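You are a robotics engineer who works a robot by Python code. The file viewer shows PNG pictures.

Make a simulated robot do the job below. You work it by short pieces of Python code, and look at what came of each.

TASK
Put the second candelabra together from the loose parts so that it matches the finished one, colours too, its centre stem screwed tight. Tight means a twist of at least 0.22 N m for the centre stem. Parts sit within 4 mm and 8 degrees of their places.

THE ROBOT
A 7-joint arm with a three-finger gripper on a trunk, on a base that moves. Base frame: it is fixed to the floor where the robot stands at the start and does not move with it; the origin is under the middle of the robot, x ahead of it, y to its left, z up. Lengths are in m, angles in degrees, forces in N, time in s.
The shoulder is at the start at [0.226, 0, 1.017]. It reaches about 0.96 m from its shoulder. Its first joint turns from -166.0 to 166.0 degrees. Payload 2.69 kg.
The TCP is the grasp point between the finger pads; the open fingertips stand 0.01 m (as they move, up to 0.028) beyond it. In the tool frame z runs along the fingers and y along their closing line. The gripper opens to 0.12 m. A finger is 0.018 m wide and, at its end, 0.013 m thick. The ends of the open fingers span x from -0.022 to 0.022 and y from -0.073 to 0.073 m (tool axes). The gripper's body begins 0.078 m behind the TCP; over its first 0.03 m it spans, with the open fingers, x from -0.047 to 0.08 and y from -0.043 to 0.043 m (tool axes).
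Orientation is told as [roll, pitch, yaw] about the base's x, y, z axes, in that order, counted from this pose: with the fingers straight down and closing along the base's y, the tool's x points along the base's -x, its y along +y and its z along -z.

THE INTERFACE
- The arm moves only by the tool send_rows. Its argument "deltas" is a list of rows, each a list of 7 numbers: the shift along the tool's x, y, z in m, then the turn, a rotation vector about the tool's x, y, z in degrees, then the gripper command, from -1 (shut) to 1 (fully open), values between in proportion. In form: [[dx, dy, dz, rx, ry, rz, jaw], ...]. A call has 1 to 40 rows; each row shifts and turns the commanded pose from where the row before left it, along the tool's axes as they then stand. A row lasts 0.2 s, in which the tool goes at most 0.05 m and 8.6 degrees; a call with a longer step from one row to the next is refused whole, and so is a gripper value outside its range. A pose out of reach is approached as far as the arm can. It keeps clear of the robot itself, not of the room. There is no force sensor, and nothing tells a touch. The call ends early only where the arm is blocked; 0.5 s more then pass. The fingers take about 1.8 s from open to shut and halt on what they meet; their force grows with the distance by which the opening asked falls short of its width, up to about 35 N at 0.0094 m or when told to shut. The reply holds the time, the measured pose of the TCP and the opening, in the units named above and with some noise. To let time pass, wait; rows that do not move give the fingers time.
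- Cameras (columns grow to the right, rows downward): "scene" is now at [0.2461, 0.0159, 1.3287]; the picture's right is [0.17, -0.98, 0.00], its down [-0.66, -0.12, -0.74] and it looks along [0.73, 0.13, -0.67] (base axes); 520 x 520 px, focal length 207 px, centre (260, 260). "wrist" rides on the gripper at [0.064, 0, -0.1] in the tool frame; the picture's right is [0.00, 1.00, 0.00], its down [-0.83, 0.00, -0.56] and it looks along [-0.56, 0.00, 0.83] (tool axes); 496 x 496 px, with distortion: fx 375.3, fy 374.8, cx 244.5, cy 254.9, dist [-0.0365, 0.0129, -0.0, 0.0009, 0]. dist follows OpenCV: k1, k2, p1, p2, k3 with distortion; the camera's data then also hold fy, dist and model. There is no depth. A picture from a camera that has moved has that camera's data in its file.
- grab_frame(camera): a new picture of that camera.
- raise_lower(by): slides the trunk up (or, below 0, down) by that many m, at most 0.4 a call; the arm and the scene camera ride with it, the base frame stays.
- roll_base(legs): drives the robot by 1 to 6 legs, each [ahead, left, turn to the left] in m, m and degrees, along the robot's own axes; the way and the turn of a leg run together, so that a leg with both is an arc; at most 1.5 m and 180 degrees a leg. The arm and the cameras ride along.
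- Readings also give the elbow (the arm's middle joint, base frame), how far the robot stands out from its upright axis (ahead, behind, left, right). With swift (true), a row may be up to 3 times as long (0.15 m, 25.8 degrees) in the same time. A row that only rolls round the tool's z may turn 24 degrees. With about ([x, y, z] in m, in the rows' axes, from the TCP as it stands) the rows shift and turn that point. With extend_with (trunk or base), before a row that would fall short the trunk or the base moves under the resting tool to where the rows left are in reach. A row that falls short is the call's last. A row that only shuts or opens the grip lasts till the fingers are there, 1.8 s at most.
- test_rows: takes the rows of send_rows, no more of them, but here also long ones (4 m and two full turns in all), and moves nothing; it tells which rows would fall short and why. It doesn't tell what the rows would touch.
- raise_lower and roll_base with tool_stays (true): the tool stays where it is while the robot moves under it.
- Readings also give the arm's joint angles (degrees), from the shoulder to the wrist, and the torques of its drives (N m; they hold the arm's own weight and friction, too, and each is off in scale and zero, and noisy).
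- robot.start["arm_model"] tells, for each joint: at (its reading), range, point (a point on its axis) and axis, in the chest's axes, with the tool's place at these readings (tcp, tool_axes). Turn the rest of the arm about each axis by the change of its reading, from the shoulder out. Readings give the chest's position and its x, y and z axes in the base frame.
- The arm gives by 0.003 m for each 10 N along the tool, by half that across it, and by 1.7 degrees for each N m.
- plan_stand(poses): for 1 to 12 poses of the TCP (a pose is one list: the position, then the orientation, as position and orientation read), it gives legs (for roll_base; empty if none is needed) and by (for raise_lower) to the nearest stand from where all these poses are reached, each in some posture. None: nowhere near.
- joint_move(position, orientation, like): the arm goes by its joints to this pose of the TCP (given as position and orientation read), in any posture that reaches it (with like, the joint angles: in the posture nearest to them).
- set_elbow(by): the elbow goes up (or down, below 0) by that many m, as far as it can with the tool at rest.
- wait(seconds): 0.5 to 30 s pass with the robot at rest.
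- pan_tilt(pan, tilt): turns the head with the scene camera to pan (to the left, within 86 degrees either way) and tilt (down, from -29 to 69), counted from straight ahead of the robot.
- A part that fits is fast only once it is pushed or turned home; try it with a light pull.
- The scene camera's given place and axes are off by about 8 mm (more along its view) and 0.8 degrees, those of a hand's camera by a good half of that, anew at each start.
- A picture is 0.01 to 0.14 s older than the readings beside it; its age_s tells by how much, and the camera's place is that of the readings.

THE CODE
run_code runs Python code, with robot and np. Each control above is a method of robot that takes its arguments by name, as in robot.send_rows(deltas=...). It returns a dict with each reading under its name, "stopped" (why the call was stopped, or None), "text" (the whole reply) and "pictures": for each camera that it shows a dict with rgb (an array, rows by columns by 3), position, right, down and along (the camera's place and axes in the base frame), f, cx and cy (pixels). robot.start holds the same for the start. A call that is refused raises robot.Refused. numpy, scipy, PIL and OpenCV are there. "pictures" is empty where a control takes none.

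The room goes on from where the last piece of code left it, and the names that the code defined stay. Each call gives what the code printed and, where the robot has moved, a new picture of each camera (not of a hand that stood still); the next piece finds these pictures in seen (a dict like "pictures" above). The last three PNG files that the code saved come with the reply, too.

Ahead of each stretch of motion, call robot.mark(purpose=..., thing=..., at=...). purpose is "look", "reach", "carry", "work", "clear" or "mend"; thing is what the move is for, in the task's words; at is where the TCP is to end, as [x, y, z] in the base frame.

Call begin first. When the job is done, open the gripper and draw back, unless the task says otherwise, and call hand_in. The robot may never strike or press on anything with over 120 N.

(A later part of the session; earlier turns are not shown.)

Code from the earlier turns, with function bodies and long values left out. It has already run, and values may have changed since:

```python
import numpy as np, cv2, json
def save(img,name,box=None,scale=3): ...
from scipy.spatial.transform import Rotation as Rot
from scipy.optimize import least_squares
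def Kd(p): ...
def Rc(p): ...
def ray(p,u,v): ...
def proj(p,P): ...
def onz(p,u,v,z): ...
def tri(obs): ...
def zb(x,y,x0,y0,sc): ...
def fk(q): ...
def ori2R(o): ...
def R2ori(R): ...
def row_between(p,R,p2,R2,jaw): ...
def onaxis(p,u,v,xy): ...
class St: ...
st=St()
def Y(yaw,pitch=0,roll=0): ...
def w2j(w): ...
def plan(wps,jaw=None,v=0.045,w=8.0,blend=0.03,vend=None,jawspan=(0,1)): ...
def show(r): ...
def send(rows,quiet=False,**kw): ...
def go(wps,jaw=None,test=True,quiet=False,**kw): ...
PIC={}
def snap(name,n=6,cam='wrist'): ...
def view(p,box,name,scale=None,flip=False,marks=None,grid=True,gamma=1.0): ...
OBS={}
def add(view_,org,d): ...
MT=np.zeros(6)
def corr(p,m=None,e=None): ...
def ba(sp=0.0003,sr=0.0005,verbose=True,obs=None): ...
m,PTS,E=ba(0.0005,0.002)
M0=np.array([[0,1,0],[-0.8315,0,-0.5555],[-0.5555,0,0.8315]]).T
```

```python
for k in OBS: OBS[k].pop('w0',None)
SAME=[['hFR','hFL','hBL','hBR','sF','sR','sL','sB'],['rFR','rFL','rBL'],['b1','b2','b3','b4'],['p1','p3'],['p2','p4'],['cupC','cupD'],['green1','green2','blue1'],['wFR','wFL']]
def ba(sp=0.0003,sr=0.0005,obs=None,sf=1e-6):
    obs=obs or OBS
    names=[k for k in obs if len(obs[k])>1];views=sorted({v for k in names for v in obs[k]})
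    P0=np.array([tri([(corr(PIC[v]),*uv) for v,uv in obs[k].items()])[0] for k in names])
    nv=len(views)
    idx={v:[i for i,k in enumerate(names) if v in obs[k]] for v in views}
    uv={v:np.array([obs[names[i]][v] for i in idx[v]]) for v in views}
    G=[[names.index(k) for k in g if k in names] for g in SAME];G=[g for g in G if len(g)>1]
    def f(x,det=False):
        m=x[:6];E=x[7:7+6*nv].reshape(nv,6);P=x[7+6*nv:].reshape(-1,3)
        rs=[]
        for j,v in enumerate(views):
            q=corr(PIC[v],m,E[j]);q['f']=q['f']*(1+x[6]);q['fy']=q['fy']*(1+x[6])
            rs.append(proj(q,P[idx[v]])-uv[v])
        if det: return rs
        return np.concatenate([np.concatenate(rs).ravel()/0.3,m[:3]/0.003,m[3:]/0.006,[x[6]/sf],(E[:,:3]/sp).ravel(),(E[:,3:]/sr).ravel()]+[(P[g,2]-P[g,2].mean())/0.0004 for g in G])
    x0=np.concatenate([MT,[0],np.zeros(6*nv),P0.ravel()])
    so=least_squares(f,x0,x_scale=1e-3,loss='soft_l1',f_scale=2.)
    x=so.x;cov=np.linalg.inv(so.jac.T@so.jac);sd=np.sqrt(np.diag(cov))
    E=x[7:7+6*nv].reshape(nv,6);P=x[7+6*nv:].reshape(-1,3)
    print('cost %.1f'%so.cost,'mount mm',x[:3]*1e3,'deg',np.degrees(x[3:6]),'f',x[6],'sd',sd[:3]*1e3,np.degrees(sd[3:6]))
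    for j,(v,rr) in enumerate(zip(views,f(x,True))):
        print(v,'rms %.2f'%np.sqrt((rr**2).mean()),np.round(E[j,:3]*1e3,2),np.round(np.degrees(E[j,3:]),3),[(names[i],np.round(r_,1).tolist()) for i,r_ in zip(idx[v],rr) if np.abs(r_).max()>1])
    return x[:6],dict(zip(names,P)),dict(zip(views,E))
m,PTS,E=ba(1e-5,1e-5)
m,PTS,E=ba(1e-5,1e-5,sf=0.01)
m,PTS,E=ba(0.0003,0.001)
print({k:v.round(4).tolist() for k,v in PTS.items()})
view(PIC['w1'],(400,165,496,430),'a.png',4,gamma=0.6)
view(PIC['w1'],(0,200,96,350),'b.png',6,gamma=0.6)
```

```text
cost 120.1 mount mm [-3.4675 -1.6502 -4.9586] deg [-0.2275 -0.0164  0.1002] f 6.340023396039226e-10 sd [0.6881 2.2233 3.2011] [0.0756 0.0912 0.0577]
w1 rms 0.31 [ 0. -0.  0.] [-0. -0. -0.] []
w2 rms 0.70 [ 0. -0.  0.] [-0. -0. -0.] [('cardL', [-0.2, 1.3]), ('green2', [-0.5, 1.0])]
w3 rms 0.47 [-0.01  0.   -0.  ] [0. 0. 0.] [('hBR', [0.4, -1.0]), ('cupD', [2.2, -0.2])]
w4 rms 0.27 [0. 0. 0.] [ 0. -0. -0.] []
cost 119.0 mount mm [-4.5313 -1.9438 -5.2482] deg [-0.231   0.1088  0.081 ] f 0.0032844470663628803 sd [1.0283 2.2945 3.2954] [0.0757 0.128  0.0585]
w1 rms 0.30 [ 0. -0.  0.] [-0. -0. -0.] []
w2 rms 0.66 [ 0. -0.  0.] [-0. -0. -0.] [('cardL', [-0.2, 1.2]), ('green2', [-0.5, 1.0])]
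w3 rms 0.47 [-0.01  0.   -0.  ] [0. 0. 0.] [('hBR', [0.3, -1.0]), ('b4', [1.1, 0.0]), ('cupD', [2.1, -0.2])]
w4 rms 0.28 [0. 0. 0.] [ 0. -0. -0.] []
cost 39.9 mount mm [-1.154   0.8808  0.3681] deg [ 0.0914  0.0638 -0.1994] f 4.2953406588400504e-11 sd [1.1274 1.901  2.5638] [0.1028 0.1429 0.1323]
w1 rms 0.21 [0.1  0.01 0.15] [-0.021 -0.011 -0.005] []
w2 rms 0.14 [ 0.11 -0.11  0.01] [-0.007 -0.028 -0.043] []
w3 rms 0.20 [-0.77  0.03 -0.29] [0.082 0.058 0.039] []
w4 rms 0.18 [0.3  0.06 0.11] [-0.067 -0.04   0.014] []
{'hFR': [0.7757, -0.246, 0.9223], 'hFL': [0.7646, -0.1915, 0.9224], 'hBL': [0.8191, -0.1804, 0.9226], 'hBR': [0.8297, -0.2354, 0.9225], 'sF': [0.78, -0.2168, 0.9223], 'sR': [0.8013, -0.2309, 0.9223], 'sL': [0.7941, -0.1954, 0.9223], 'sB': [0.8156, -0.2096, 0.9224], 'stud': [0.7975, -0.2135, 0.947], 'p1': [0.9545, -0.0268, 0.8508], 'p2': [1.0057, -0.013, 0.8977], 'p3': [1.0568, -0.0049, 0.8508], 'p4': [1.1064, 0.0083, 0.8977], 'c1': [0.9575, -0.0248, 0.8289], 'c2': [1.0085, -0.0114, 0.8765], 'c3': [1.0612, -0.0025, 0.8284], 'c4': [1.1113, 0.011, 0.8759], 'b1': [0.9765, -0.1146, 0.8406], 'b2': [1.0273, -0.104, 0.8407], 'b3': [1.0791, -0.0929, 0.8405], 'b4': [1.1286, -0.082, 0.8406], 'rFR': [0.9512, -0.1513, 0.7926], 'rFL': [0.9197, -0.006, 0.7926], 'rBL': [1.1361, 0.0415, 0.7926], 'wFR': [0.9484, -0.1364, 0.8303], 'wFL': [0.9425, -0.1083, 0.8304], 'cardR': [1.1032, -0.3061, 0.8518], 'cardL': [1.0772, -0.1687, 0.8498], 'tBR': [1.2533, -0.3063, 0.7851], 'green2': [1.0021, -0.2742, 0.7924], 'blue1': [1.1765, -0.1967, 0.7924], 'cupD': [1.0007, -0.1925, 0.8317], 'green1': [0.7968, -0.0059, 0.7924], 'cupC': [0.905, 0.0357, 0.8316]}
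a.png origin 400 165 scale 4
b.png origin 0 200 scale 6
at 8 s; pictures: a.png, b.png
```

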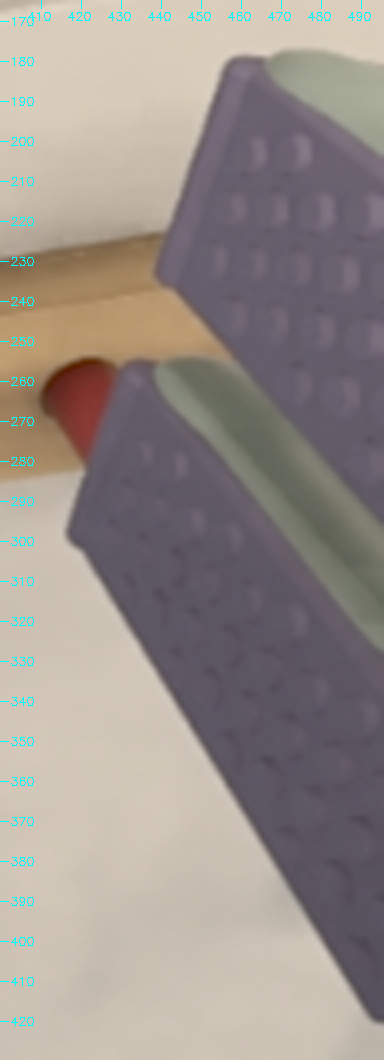

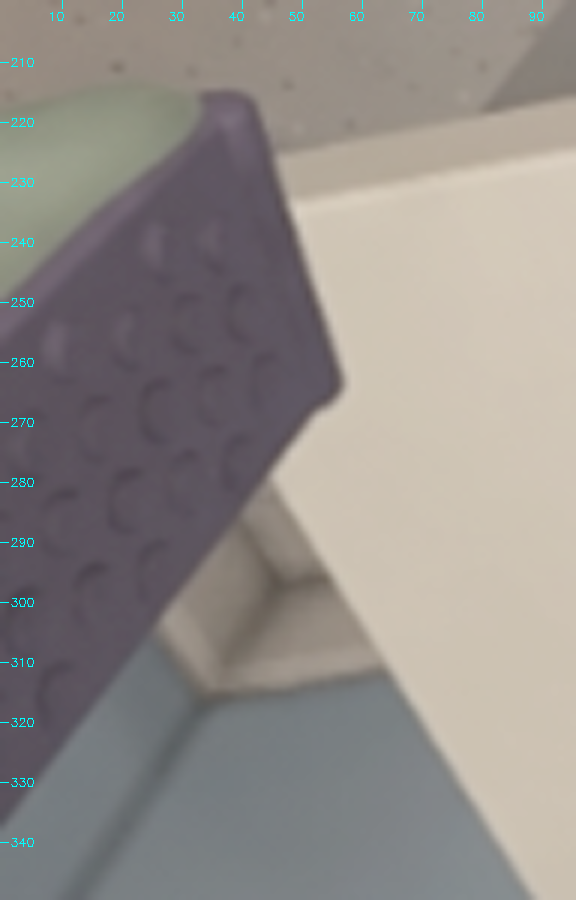

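```python
MT=m.copy()
# given mount (camera in tool frame), from the mean of readings and commands
CG=np.array([0.0634,0.0002,-0.0988]); MG=Rot.from_rotvec([-0.04,0,-0.28],degrees=True).as_matrix()@np.linalg.svd(M0)[0]@np.linalg.svd(M0)[2]
def toolcam():
    q=dict(PIC['w1']);q['position']=CG;q['right'],q['down'],q['along']=MG.T;return corr(q)
TC=toolcam()
fo=np.array([(457,179),(438.5,234),(429,255),(416.5,299),(42,215),(57,265)])
def fm(x):
    z,h,dx,dy=x[:4]
    return np.array([[a+dx,sg*h+dy,z] for a,sg in((.022,1),(.004,1),(-.004,1),(-.022,1),(.009,-1),(-.009,-1))])
so=least_squares(lambda x:(proj(TC,fm(x))-fo).ravel(),[0.01,0.06,0,0]);print(so.x,so.fun)
so=least_squares(lambda x:(proj(TC,fm([x[0],0.0601,x[1],x[2]]))-fo).ravel(),[0.01,0,0]);print(so.x,so.fun)
# arm shape: intersect picture rays with the arm's vertical plane
def onplane(p,u,v,P0,n):
    o,r=ray(p,u,v);return o+r*((P0-o)@n)/(r@n)
C={k:corr(PIC[k],MT,E[k]) for k in E}
for a,pts in {1:[(330,313),(395,320),(420,313),(450,315),(480,302),(530,250),(555,247),(620,262),(660,280),(690,315)],2:[(245,445),(310,452),(340,448),(370,452),(400,440),(440,415),(465,415),(530,428),(570,447),(600,490),(630,640)]}.items():
    b=PTS['b%d'%a];c=PTS['c%d'%a];d=(c-b)*[1,1,0];d/=np.linalg.norm(d);n=np.cross(d,[0,0,1.])
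    print(a,np.degrees(np.arctan2(d[1],d[0])),'collar',(c-b)@d,(c-b)[2],'peg',(PTS['p%d'%a]-b)@d,(PTS['p%d'%a]-b)[2])
    print([(round(1e3*((P-b)@d)),round(1e3*(P-b)[2])) for P in [onplane(C['w3'],*zb(*q,170,290,5),b,n) for q in pts]])
```

```text
[-0.0001  0.0601  0.001  -0.0012] [-0.523  -0.6627 -0.5177 -0.4663  1.6724  0.1687 -0.5709 -0.5405 -0.4474  1.204   0.4779  0.2882]
[-0.0001  0.0011 -0.0012] [-0.5198 -0.6771 -0.5189 -0.4672  1.6696  0.1726 -0.5764 -0.5283 -0.4461  1.1999  0.4825  0.2947]
1 101.95010113361454 collar 0.09181880331777618 -0.011748168597677355 peg 0.0905013435520605 0.010158902146293669
[(-8, 4), (8, 1), (14, -4), (22, -6), (30, -13), (45, -36), (53, -39), (72, -41), (83, -39), (91, -30)]
2 101.46823431272223 collar 0.09447298963942129 0.03581660102006057 peg 0.09351449185842559 0.057090220069133446
[(-9, 4), (8, 1), (16, -3), (24, -4), (33, -11), (44, -22), (52, -25), (71, -27), (83, -25), (90, -13), (94, 29)]
at 8 s; pictures: none, as the robot has not moved
```

```python
def dirv(a): return np.array([np.cos(np.radians(a)),np.sin(np.radians(a)),0.])
g=PTS['b2']+0.039*dirv(101.5)
robot.mark(purpose='reach',thing='tall arm',at=[g[0],g[1],0.835])
go([([0.96,-0.10,0.99],Y(92)),([g[0],g[1],0.90],Y(101.5))],jaw=w2j(0.036),blend=0.06); snap('w5')
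save(PIC['w5']['rgb'],'a.png',None,2)
```

```text
t 10.3 pos [1.0199, -0.0672, 0.8987] ori [0.1, 0.1, 101.4] w 0.0356 stopped None
  err mm [ 0.4 -1.4 -1.3] q [-55.8, 104.3, 89.9, 78.8, -104.1, -92.8, -124.8] elbow [0.6777, 0.045, 1.1099] chest [0.3522, -0.2245, 1.018] tq [-0.3, 21.8, -9.73, -0.96, 0.09, 0.03, -0.02]
at 10 s; pictures: scene, wrist, a.png
```

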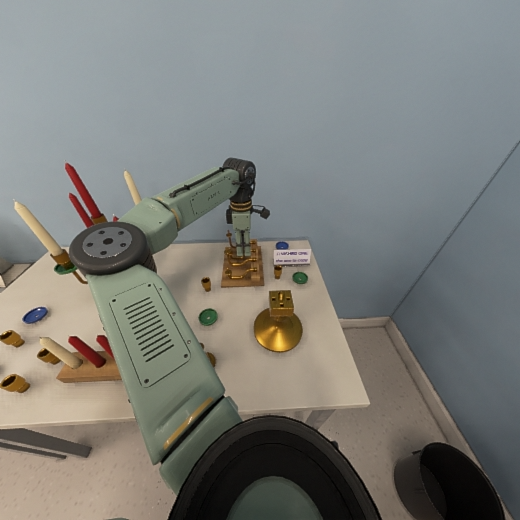

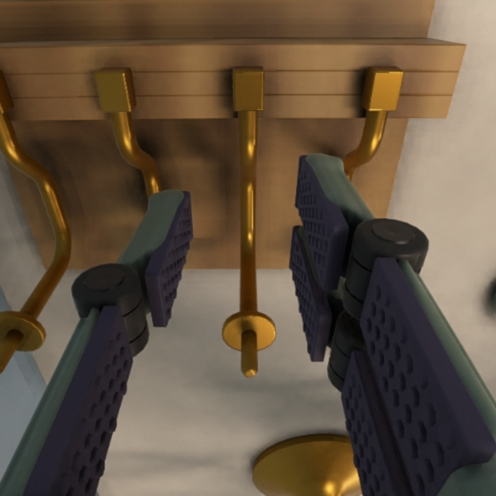

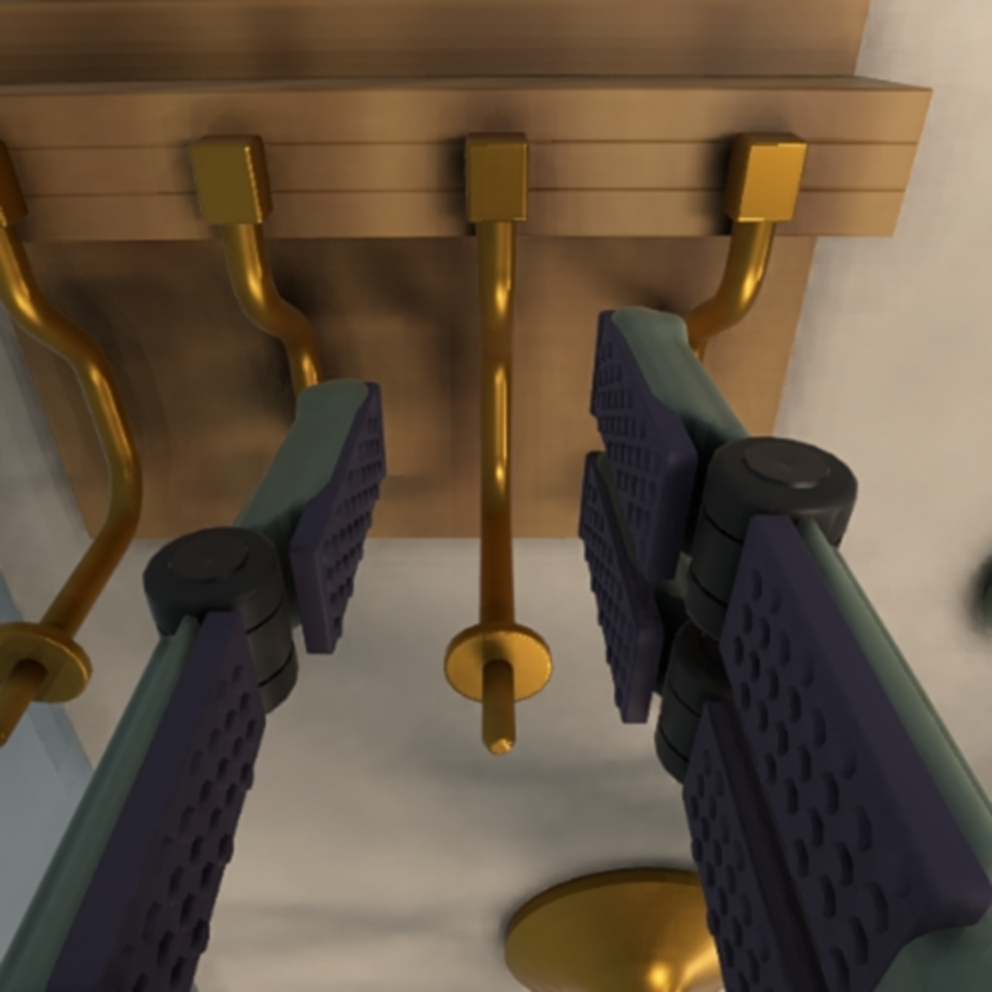

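```python
view(PIC['w5'],(130,145,370,375),'a.png',4,gamma=0.7)
view(PIC['w5'],(210,30,290,130),'b.png',10,gamma=0.7)
view(PIC['w5'],(210,300,290,385),'c.png',10,gamma=0.8)
```

```text
a.png origin 130 145 scale 4
b.png origin 210 30 scale 10
c.png origin 210 300 scale 10
at 10 s; pictures: a.png, b.png, c.png
```

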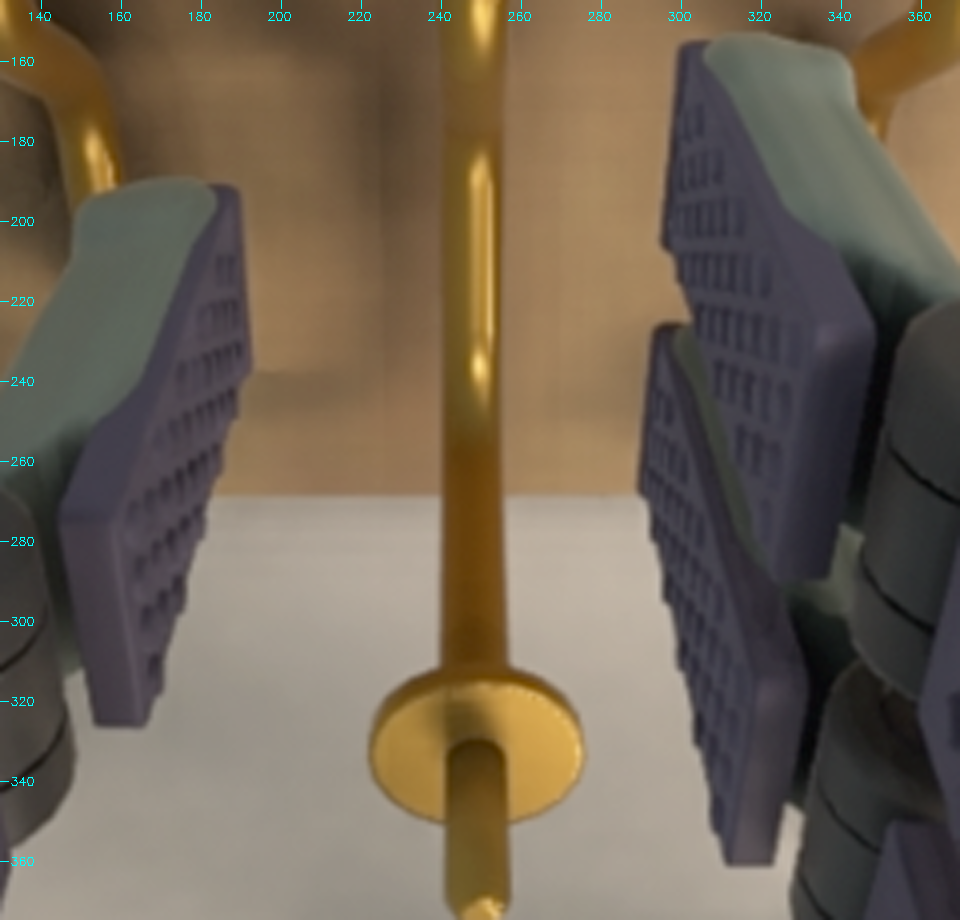

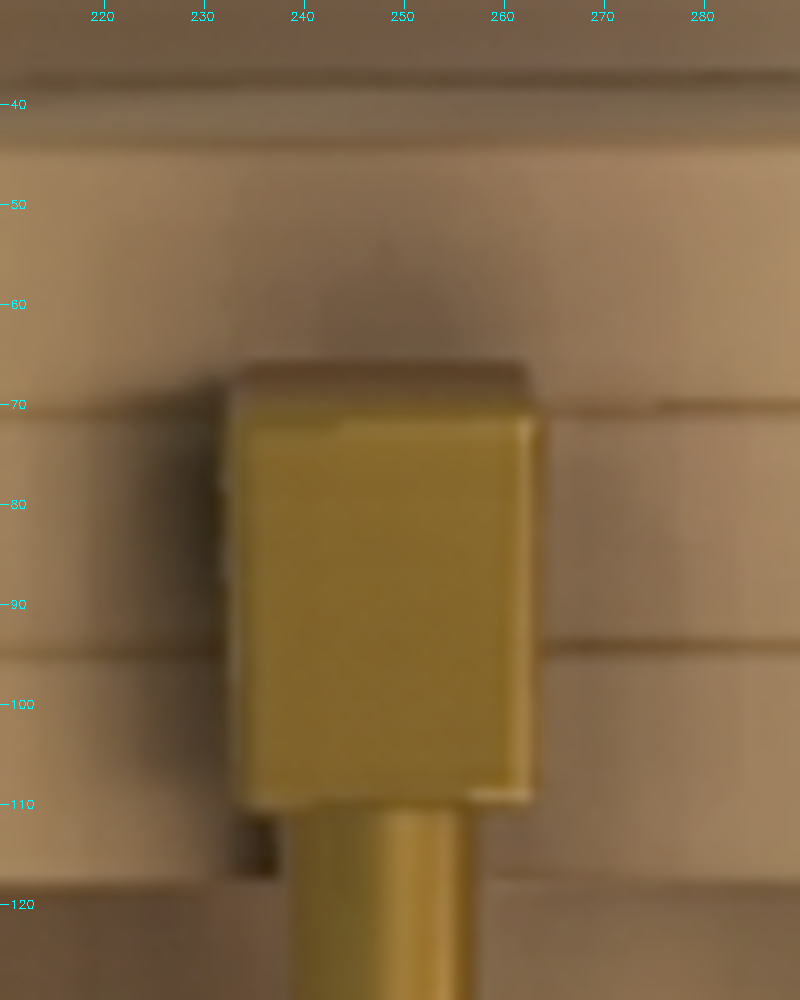

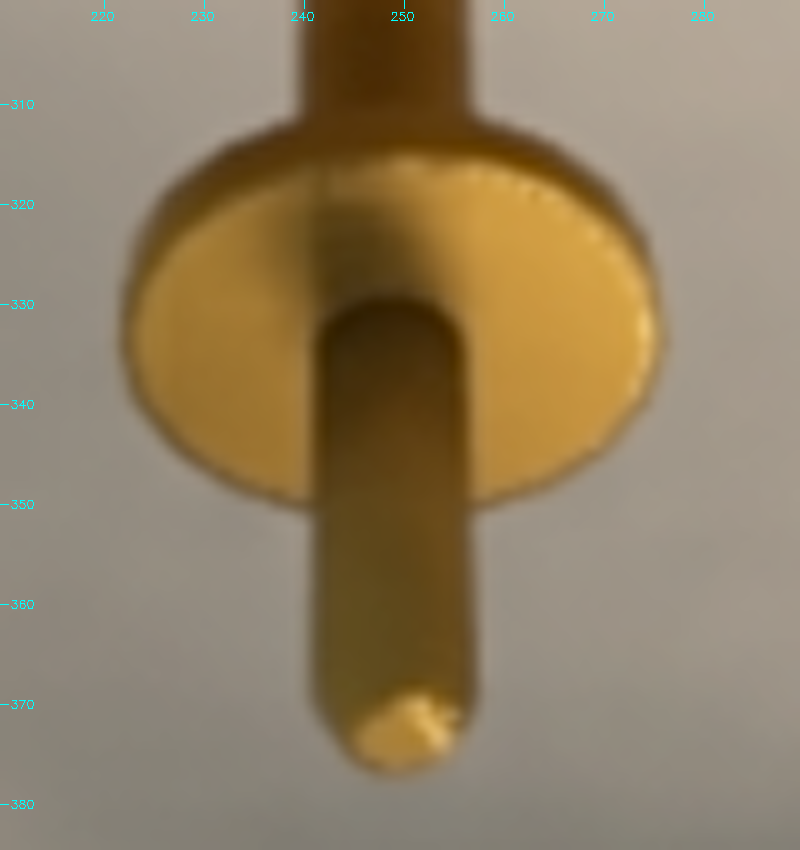

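```python
fo=np.array([zb(*q,130,145,4) for q in [(680,42),(661,247),(654,325),(638,490),(240,186),(254,365)]])
so=least_squares(lambda x:(proj(TC,fm(x))-fo).ravel(),[0.01,0.018,0,0]);print(so.x,so.fun)
for q,a in [((724,865),-.022),((142,728),-.009),((107,520),.009),((835,345),.022)]:
    print('pad rear',onplane(TC,*zb(*q,130,145,4),np.array([a+0.001,0,0]),np.array([1.,0,0])))
add('w5',(210,30,10),{'b2':(387,607)})
add('w5',(210,300,10),{'c2':(393,333),'p2':(395,715)})
add('w5',(0,0,2),{'b1':(771,181),'b3':(224,185),'wFR':(931,90),'wFL':(893,236)})
m,PTS,E=ba(0.0004,0.0012);MT=m.copy();TC=toolcam()
C={k:corr(PIC[k],MT,E[k]) for k in E}
print({k:PTS[k].round(4).tolist() for k in('b1','b2','b3','b4','c1','c2','p2','rFR','wFR','hFR','sF','sB','sL','sR')})
zb2=PTS['b2'][2]
B=np.array([onz(C['w5'],*zb(*q,210,30,10),zb2) for q in[(228,407),(545,407),(537,808),(233,808)]]);print(B,np.linalg.norm(B-np.roll(B,1,0),axis=1))
d=dirv(101.5)
for v in(44.3,70.5,94.6,118): print(v,(onz(C['w5'],275,v,PTS['wFR'][2])-PTS['b2'])@d)
print('collar dia',np.linalg.norm(onz(C['w5'],222,333,PTS['c2'][2])-onz(C['w5'],276.3,333,PTS['c2'][2])),'peg dia',np.linalg.norm(onz(C['w5'],241.2,334,PTS['c2'][2])-onz(C['w5'],256.3,334,PTS['c2'][2])))
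for k in('b2','c2','p2'): print(k,st.R.T@(PTS[k]-st.p),onplane(TC,*OBS[k]['w5'],st.R.T@(PTS[k]-st.p),np.array([0,0,1.])))
print('slot',[np.linalg.norm(onz(C['w4'],*zb(*a,158,25,6),PTS['sF'][2])-onz(C['w4'],*zb(*b,158,25,6),PTS['sF'][2])) for a,b in(((369,297),(431,385)),((431,385),(341,458)),((665,347),(725,435)),((725,435),(633,506)))])
```

```text
[ 0.0188  0.0181  0.0008 -0.0011] [-0.1532 -0.0937  0.0311 -0.7615 -0.0493 -0.1217  0.2153 -0.5275 -0.0125  0.405   0.0034  1.0982]
pad rear [-0.021   0.0184 -0.0276]
pad rear [-0.008  -0.0213 -0.0275]
pad rear [ 0.01   -0.0211 -0.0288]
pad rear [ 0.023   0.0192 -0.0303]
cost 54.1 mount mm [0.2359 0.8866 0.485 ] deg [-0.0595  0.1308 -0.2077] f -5.131349971367948e-10 sd [1.2144 1.9511 2.5874] [0.085  0.1373 0.1481]
w1 rms 0.23 [-0.06 -0.28  0.13] [-0.006  0.011  0.006] []
w2 rms 0.15 [ 0.05 -0.01 -0.05] [ 0.022  0.003 -0.013] []
w3 rms 0.19 [-0.57  0.19 -0.15] [0.112 0.008 0.044] []
w4 rms 0.25 [0.76 0.6  0.58] [-0.038 -0.168  0.01 ] []
w5 rms 0.15 [-0.08 -0.45 -0.47] [-0.044  0.012 -0.036] []
{'b1': [0.9757, -0.1128, 0.8427], 'b2': [1.0273, -0.1016, 0.8422], 'b3': [1.0791, -0.0903, 0.8421], 'b4': [1.1284, -0.0797, 0.8424], 'c1': [0.957, -0.023, 0.8309], 'c2': [1.0076, -0.01, 0.8785], 'p2': [1.0074, -0.0085, 0.898], 'rFR': [0.9506, -0.1492, 0.7947], 'wFR': [0.9478, -0.1342, 0.8322], 'hFR': [0.7755, -0.2442, 0.9234], 'sF': [0.7797, -0.2151, 0.9235], 'sB': [0.8152, -0.2079, 0.9236], 'sL': [0.7938, -0.1937, 0.9235], 'sR': [0.8009, -0.2291, 0.9234]}
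[[ 1.0347 -0.1073  0.8422]
 [ 1.023  -0.1097  0.8422]
 [ 1.02   -0.0955  0.8422]
 [ 1.0317 -0.093   0.8422]] [0.0146 0.0119 0.0146 0.0121]
44.3 -0.015101314826595241
70.5 -0.0057801806355841515
94.6 0.003353827537649714
118 0.012789156943264095
collar dia 0.023988522859600268 peg dia 0.006683617699681973
b2 [ 0.0367 -0.0005  0.0578] [0.0349 0.0022 0.0578]
c2 [-0.0571  0.0005  0.0215] [-0.0604  0.0036  0.0215]
p2 [-0.0586  0.0004  0.002 ] [-0.0625  0.0035  0.002 ]
slot [np.float64(0.00855885605137851), np.float64(0.009877882430107742), np.float64(0.008887962867862429), np.float64(0.009750186802743685)]
at 10 s; pictures: none, as the robot has not moved
```

```python
def retool():
    global TC
    TC=toolcam()
    fo=np.array([zb(*q,130,145,4) for q in [(680,42),(661,247),(654,325),(638,490),(240,186),(254,365)]])
    so=least_squares(lambda x:(proj(TC,fm(x))-fo).ravel(),[0.01,0.018,0,0])
    TC['position']=TC['position']-[so.x[2],so.x[3],0];print('tip z',so.x,TC['position'])
retool()
def tz(u,v,z): return onz(TC,u,v,z)
for (u,v,z) in [(248.2,90,0.0578),(247.9,115,0.062),(248,180,0.08),(248.2,240,0.084),(248.8,332.8,0.0215),(249,371,0.002)]: print(tz(u,v,z))
```

```text
tip z [0.0186 0.0181 0.0005 0.0004] [ 0.0619 -0.     -0.0989]
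[0.0346 0.0018 0.0578]
[0.0241 0.0018 0.062 ]
[-0.0121  0.0025  0.08  ]
[-0.0502  0.0032  0.084 ]
[-0.0608  0.0031  0.0215]
[-0.063  0.003  0.002]
at 10 s; pictures: none, as the robot has not moved
```

```python
def rel(d,rz=0,ry=0,rx=0): return (st.p+st.R@np.array(d,float),st.R@Rot.from_rotvec([rx,ry,rz],degrees=True).as_matrix())
def grip(j,n=1,quiet=False): return send([[0,0,0,0,0,0,j]]*n,quiet)
a=rel([-0.0033,0.0023,0.03],-0.7);b=rel([-0.0033,0.0023,0.0718],-0.7)
go([a,(b[0],b[1],0.02)],jaw=w2j(0.026)); snap('w6')
print(tz(*proj(TC,[0.038,0,-0.014])[0],-0.014),proj(TC,[0.038,0,-0.014]))
view(PIC['w6'],(0,0,496,496),'a.png',2,marks=[(proj(TC,[[0.038,0,-0.014],[-0.0575,0,-0.05],[0,0,0.0],[0,0,0.01]]),(255,0,0))],grid=False)
```

```text
t 11.6 pos [1.0166, -0.0629, 0.8258] ori [-0.1, 0.0, 102.0] w 0.0257 stopped None
  err mm [ 0.   0.1 -2.4] q [-57.1, 99.6, 94.2, 82.3, -100.1, -87.1, -126.6] elbow [0.6768, 0.0518, 1.0747] chest [0.3527, -0.2235, 1.0164] tq [0.36, 21.17, -9.62, -0.75, -0.01, 0.06, 0.1]
[ 0.038  0.    -0.014] [[243.3643 133.1378]]
a.png origin 0 0 scale 2
at 12 s; pictures: scene, wrist, a.png
```

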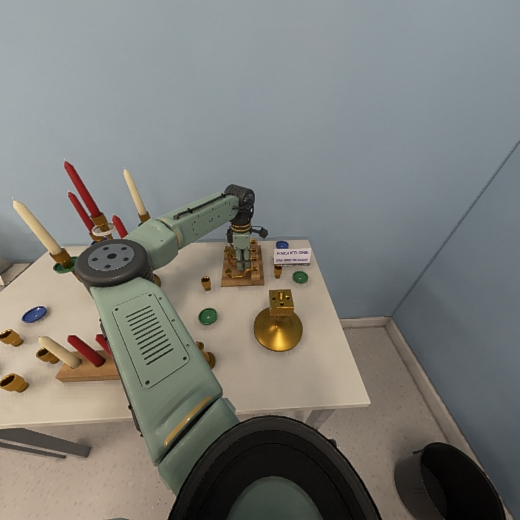

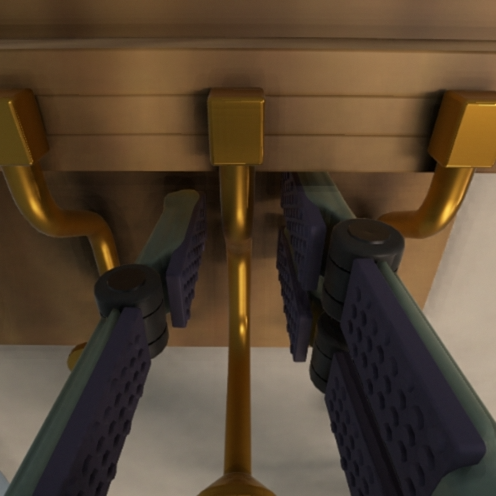

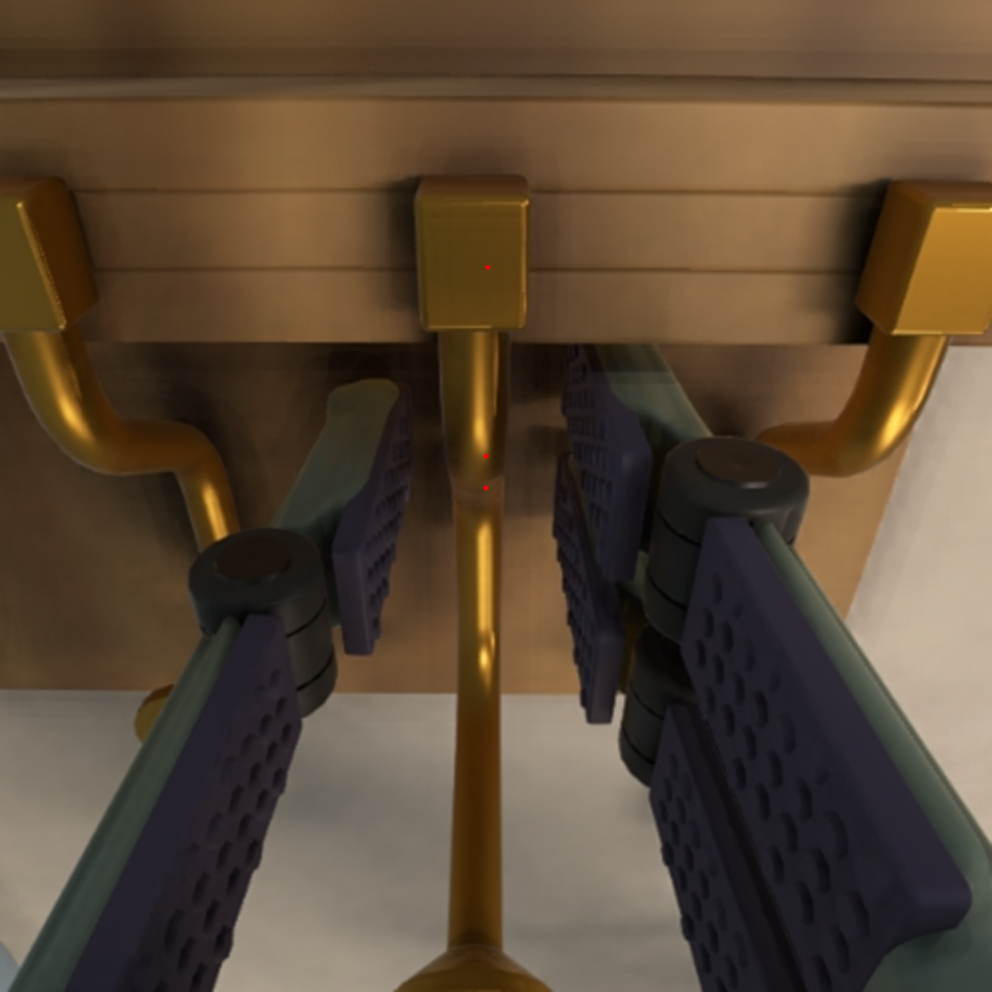

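```python
def toolof(p):
    R=Rc(p)@MG.T; return np.array(p['position'])-R@CG,R
for k in('w3','w4','w5','w6'):
    p=PIC[k];tp,tR=toolof(p);rd=p['read']
    print(k,'cam-cmd (tool axes)',p['cmd_R'].T@(tp-p['cmd_p'])*1e3,Rot.from_matrix(p['cmd_R'].T@tR).as_rotvec(degrees=True),'read-cmd',p['cmd_R'].T@(np.array(rd['position'])-p['cmd_p'])*1e3,Rot.from_matrix(p['cmd_R'].T@ori2R(rd['orientation'])).as_rotvec(degrees=True))
    f,fR,_=fk(rd['joint angles']);f=f+np.array([0.3525,-0.2235,1.017]);print('   fk-cmd',p['cmd_R'].T@(f-p['cmd_p'])*1e3,Rot.from_matrix(p['cmd_R'].T@fR).as_rotvec(degrees=True))
print(proj(corr(PIC['w6']),PTS['b2']),proj(corr(PIC['w5']),PTS['b2']),OBS['b2']['w5'])
view(PIC['w6'],(190,70,290,190),'a.png',8,gamma=0.7)
```

```text
w3 cam-cmd (tool axes) [-1.3007 -0.2307  0.4375] [ 0.1244 -0.0559 -0.0842] read-cmd [-1.2536  1.4417  0.6   ] [ 0.0998 -0.2001 -0.0998]
   fk-cmd [-0.9344  0.9678 -0.1214] [ 0.1281 -0.0101 -0.0618]
w4 cam-cmd (tool axes) [-0.5405  0.8542  0.5851] [-0.1912 -0.0135 -0.032 ] read-cmd [-0.7912 -0.5137 -0.2   ] [-0.2 -0.  -0. ]
   fk-cmd [-1.6048 -0.0153 -0.5106] [-0.1452  0.0799 -0.0453]
w5 cam-cmd (tool axes) [ 0.7677 -3.0406  1.3516] [0.0022 0.1373 0.1077] read-cmd [ 1.4583 -0.1205  1.3   ] [-0.1001  0.0999  0.1001]
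   fk-cmd [ 0.6595 -1.488   3.047 ] [-0.0033  0.0911  0.071 ]
w6 cam-cmd (tool axes) [ 0.9527 -1.5948  2.0605] [ 0.1814 -0.0343  0.2295] read-cmd [-0.1127 -0.0455  2.4   ] [0.1    0.0002 0.2   ]
   fk-cmd [-0.3303 -0.5497  0.6836] [0.0612 0.0571 0.2028]
[[236.8888 133.1367]] [[248.8509  88.5354]] (248.25, 90.25)
a.png origin 190 70 scale 8
at 12 s; pictures: a.png
```

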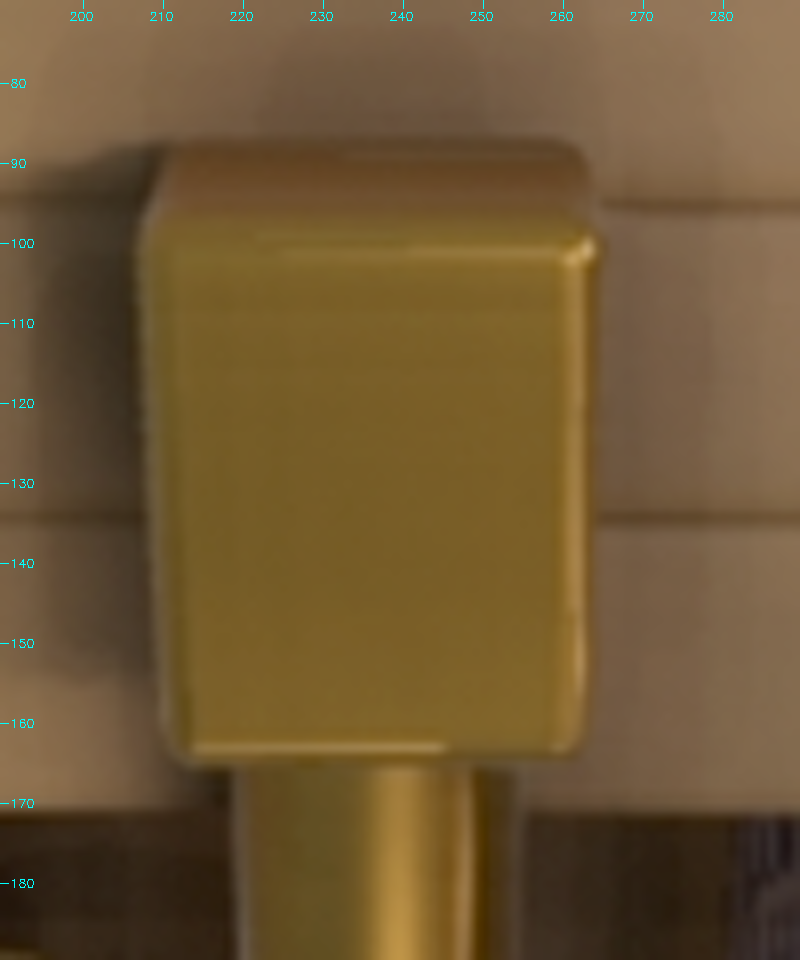

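```python
def actual(p=None):
    if p is None: p=robot.grab_frame(camera='wrist')['pictures']['wrist']
    q=corr(p);R=Rc(q)@Rc(TC).T
    return q['position']-R@TC['position'],R
def trk(p=None):
    a,R=actual(p);e=st.R.T@(a-st.p);er=Rot.from_matrix(st.R.T@R).as_rotvec(degrees=True)
    print('actual',a,'track err (tool axes) mm',np.round(e*1e3,2),'deg',np.round(er,2));return a,R
trk()
send([[0,-0.0014,0,0,0,0,w2j(0.014)],[0,0,0,0,0,0,-1]]);trk();snap('w7')
robot.mark(purpose='carry',thing='tall arm',at=[0.739,-0.224,0.91])
go([(st.p+[0,0,0.034],None,0.012)]);trk();snap('w8')
view(PIC['w7'],(190,60,300,190),'a.png',7,gamma=0.7)
view(PIC['w8'],(190,30,300,190),'b.png',6,gamma=0.7)
```

```text
actual [ 1.018  -0.0642  0.8261] track err (tool axes) mm [ 1.41 -1.15  2.06] deg [ 0.18 -0.03  0.23]
t 12.9 pos [1.0176, -0.0631, 0.8262] ori [0.0, 0.1, 102.3] w 0.0084 stopped None
  err mm [-0.3 -0.4 -2. ] q [-56.9, 99.6, 94.1, 81.9, -100.1, -87.2, -126.7] elbow [0.6723, 0.0548, 1.0748] chest [0.3527, -0.2234, 1.0163] tq [0.18, 21.53, -9.57, -0.64, 0.12, 0.21, 0.01]
actual [ 1.0191 -0.0642  0.8265] track err (tool axes) mm [ 1.7  -0.86  1.7 ] deg [ 0.03  0.09 -0.09]
t 14.2 pos [1.0189, -0.0615, 0.86] ori [0.0, 0.1, 102.3] w 0.0084 stopped None
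  err mm [ 1.   1.2 -2.2] q [-56.7, 101.5, 91.5, 80.6, -101.7, -90.4, -126.1] elbow [0.6755, 0.0518, 1.0868] chest [0.3528, -0.2234, 1.0163] tq [-0.43, 22.43, -10.32, -0.2, 0.01, -0.05, -0.04]
actual [ 1.0194 -0.0636  0.861 ] track err (tool axes) mm [ 1.19 -1.28  1.25] deg [ 0.03  0.04 -0.07]
a.png origin 190 60 scale 7
b.png origin 190 30 scale 6
at 14 s; pictures: scene, wrist, a.png, b.png
```

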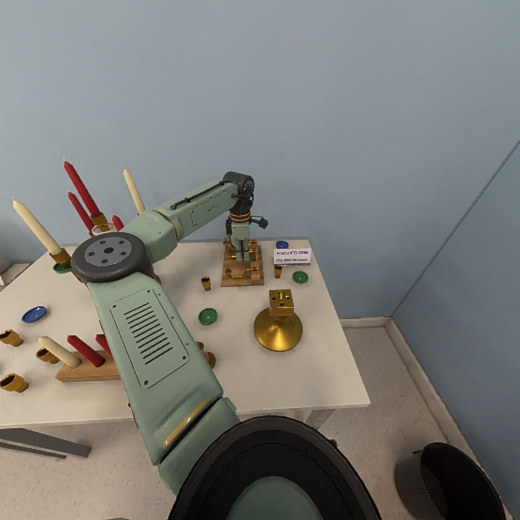

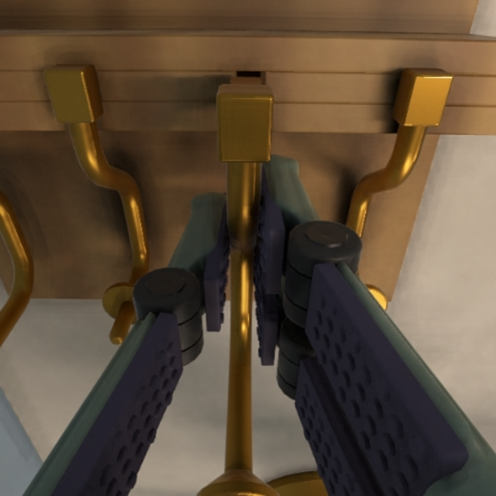

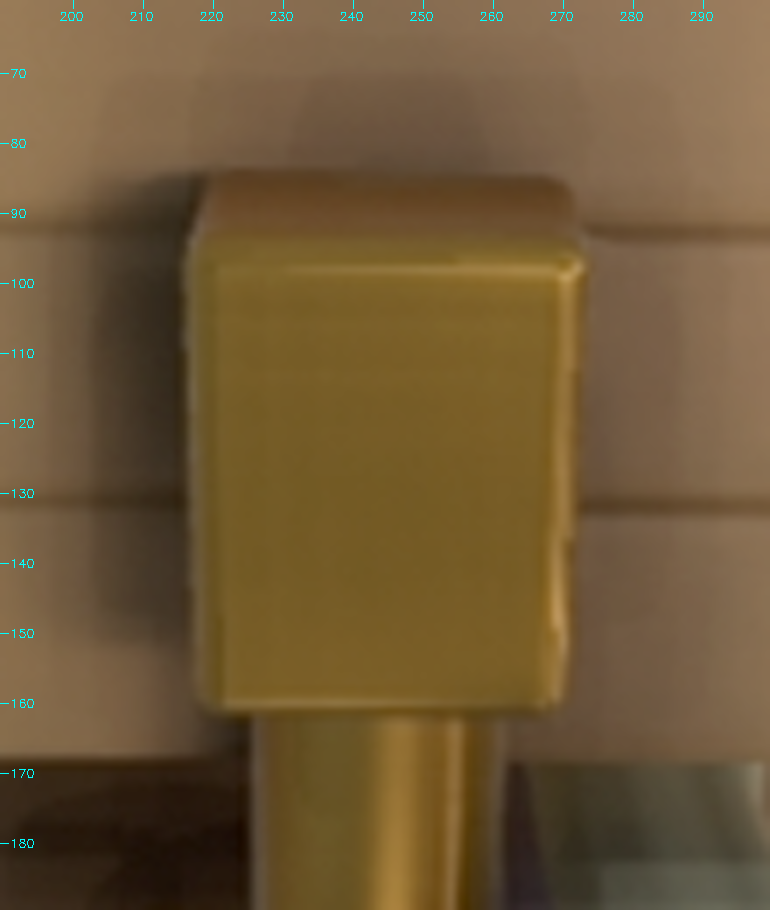

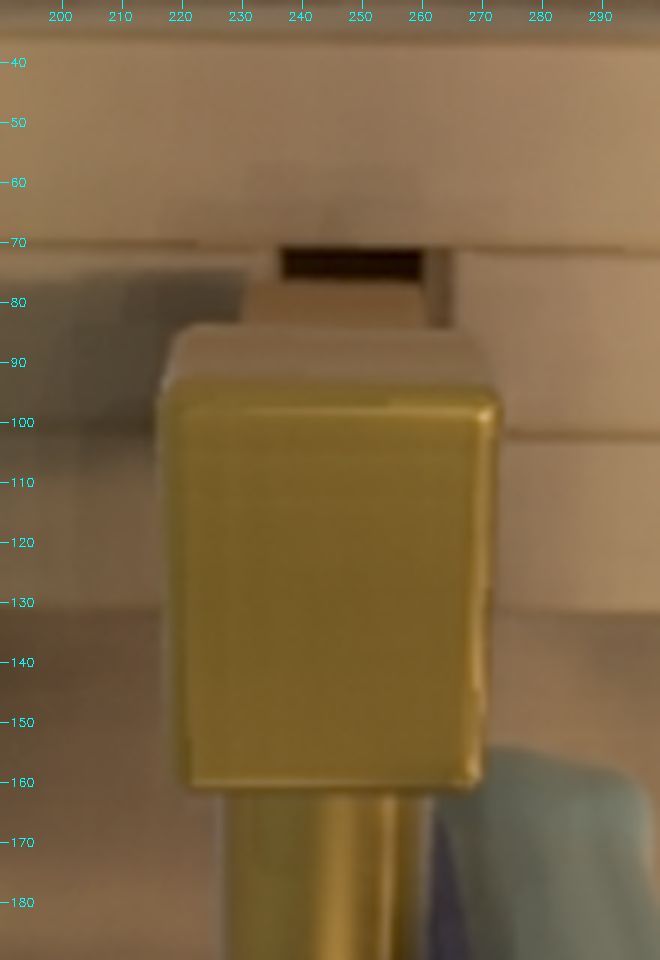

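```python
def width_depth(u1,u2,v,w):
    o,r1=ray(TC,u1,v);_,r2=ray(TC,u2,v)
    k=w/abs(r1[1]/r1[2]-r2[1]/r2[2]);return o+k*(r1/r1[2]+r2/r2[2])/2
for k,vs in(('w7',(92.5,131.3,168.3)),('w8',(70.8,102.5,131.5))):
    a,R=actual(PIC[k]);z=(R.T@(PTS['wFR']-a))[2];print(k,'wood top z',z,[tz(245,v,z)[0].round(4) for v in vs])
print('slot y',tz(232,71,z),tz(265.3,71,z))
for w in(0.012,0.0122):
    print('block',width_depth(216.3,273,96,w),width_depth(218.5,270.3,161,w))
for w in(0.007,0.0075,0.008,0.0085,0.009): print(w,width_depth(230.3,260.6,76.6,w))
print('block bottom edge',[tz(245,84.2,z) for z in(-0.006,-0.005,-0.004)])
view(PIC['w8'],(215,55,280,105),'a.png',15,gamma=0.6)
```

```text
w7 wood top z -0.005625393626531888 [np.float64(0.0451), np.float64(0.0361), np.float64(0.0266)]
w8 wood top z 0.02878548405944188 [np.float64(0.0452), np.float64(0.0358), np.float64(0.0265)]
slot y [ 0.0451 -0.0037  0.0288] [0.0452 0.0066 0.0288]
block [ 0.046   0.0002 -0.0146] [ 0.0318  0.0003 -0.0147]
block [ 0.0457  0.0002 -0.0132] [ 0.0313  0.0003 -0.0133]
0.007 [ 0.0483  0.0004 -0.0045]
0.0075 [0.0474 0.0004 0.0023]
0.008 [0.0464 0.0004 0.009 ]
0.0085 [0.0454 0.0005 0.0158]
0.009 [0.0445 0.0005 0.0225]
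block bottom edge [array([ 0.047 ,  0.0003, -0.006 ]), array([ 0.0468,  0.0003, -0.005 ]), array([ 0.0466,  0.0003, -0.004 ])]
a.png origin 215 55 scale 15
at 14 s; pictures: a.png
```

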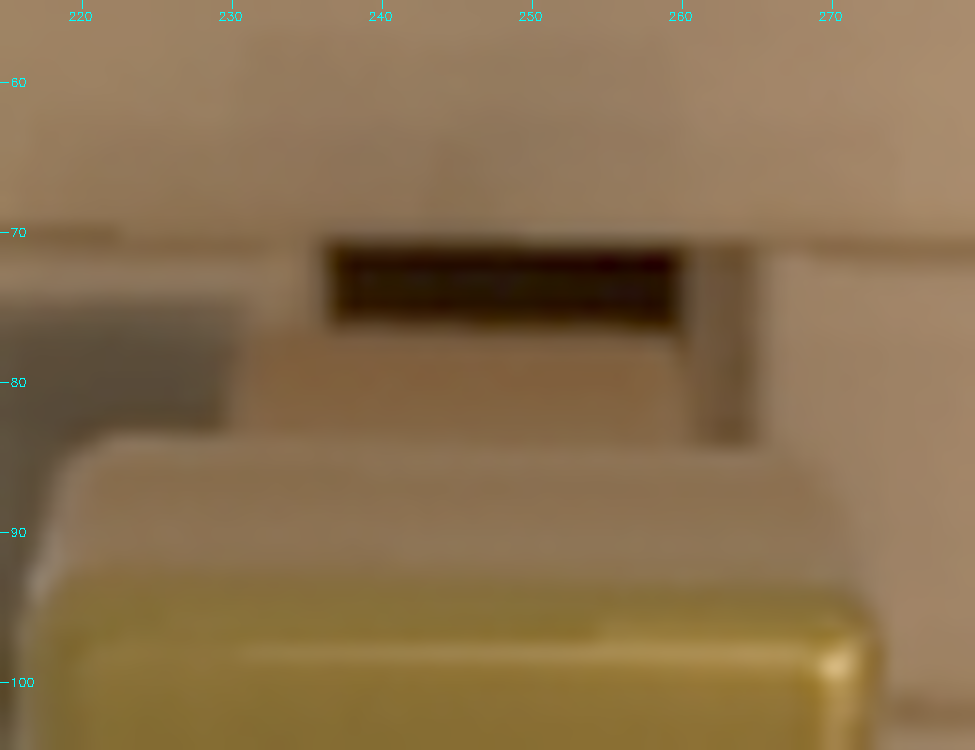

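```python
HUB=np.mean([PTS[k] for k in('sF','sB','sL','sR')],0)
HA=np.degrees(np.arctan2(*(PTS['sB']-PTS['sF'])[1::-1]));print(HUB,HA,np.degrees(np.arctan2(*(PTS['sL']-PTS['sR'])[1::-1])))
e=tz(266,84.7,-0.005)-tz(222,84.0,-0.005);print('block yaw',np.degrees(np.arctan2(e[0],e[1])))
e=tz(239,450,-0.035)-tz(244.3,161,-0.012);print('rod yaw',np.degrees(np.arctan2(e[1],-e[0])))
th=HA-180
t=PTS['sF']+0.0407*dirv(th);t[2]=0.9235+0.019+0.012
p0=st.p.copy()
robot.mark(purpose='carry',thing='tall arm',at=[t[0],t[1],0.915])
wps=[(p0+[-0.005,-0.002,0.085],Y(101)),([0.96,-0.10,0.985],Y(35)),([0.86,-0.16,1.0],Y(-65)),([t[0]+0.01,t[1]+0.005,0.995],Y(th+6)),(t,Y(th),0.02)]
rows=plan(wps,w=8.5);print(len(rows))
print(robot.test_rows(deltas=[row_between(st.p,st.R,*wps[0][:2],-1)]+[row_between(*wps[i][:2],*wps[i+1][:2],-1) for i in range(4)])['text'])
```

```text
[ 0.7974 -0.2114  0.9235] 11.445460998687697 101.39311866337329
block yaw -0.378404442498663
rod yaw -0.6281067121973493
36
every row is in reach
at 14 s; pictures: scene, wrist
```

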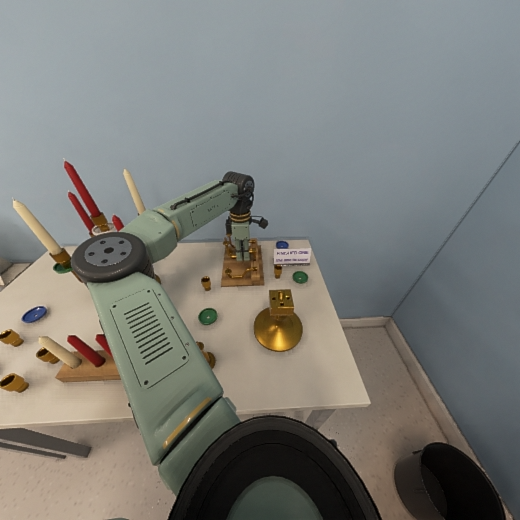

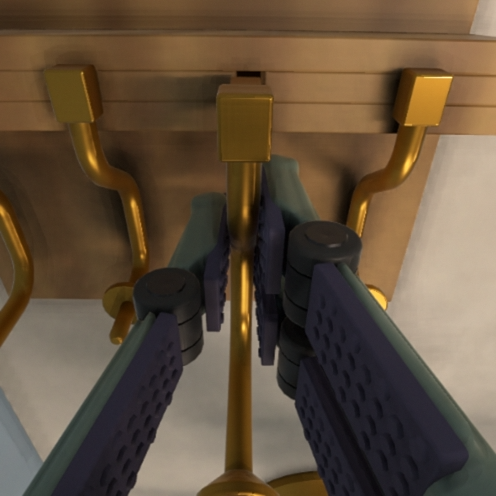

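```python
wps[-1]=(t,Y(th+0.5),0.02)
go(wps,w=8.5);a,R=trk();snap('w9')
def hubmodel(c=None,ang=None):
    c=HUB if c is None else c;ang=HA if ang is None else ang
    u=dirv(ang);v=dirv(ang+90);L=[]
    sq=lambda c,h:np.array([c+h*(a*u+b*v) for a,b in((1,1),(1,-1),(-1,-1),(-1,1),(1,1))])
    L.append(sq(c,0.0279))
    for d in(u,-u,v,-v): L.append(sq(c+0.0181*d,0.0046))
    return L
q=corr(PIC['w9'])
view(PIC['w9'],(130,0,360,200),'a.png',5,gamma=0.7,marks=[(proj(q,l),(0,255,0),'l') for l in hubmodel()])
```

```text
t 21.8 pos [0.7398, -0.2223, 0.9513] ori [-0.2, 0.0, -168.0] w 0.0084 stopped None
  err mm [-0.   0.8 -3.2] q [-72.9, 104.0, 62.1, 136.1, -119.9, -98.2, 99.1] elbow [0.5836, 0.0979, 1.1162] chest [0.3519, -0.2238, 1.018] tq [0.29, 12.57, -7.66, -4.22, -0.1, -0.15, 0.04]
actual [ 0.742  -0.2205  0.9524] track err (tool axes) mm [ 2.62 -2.1   2.12] deg [ 0.19  0.02 -0.1 ]
a.png origin 130 0 scale 5
at 22 s; pictures: scene, wrist, a.png
```

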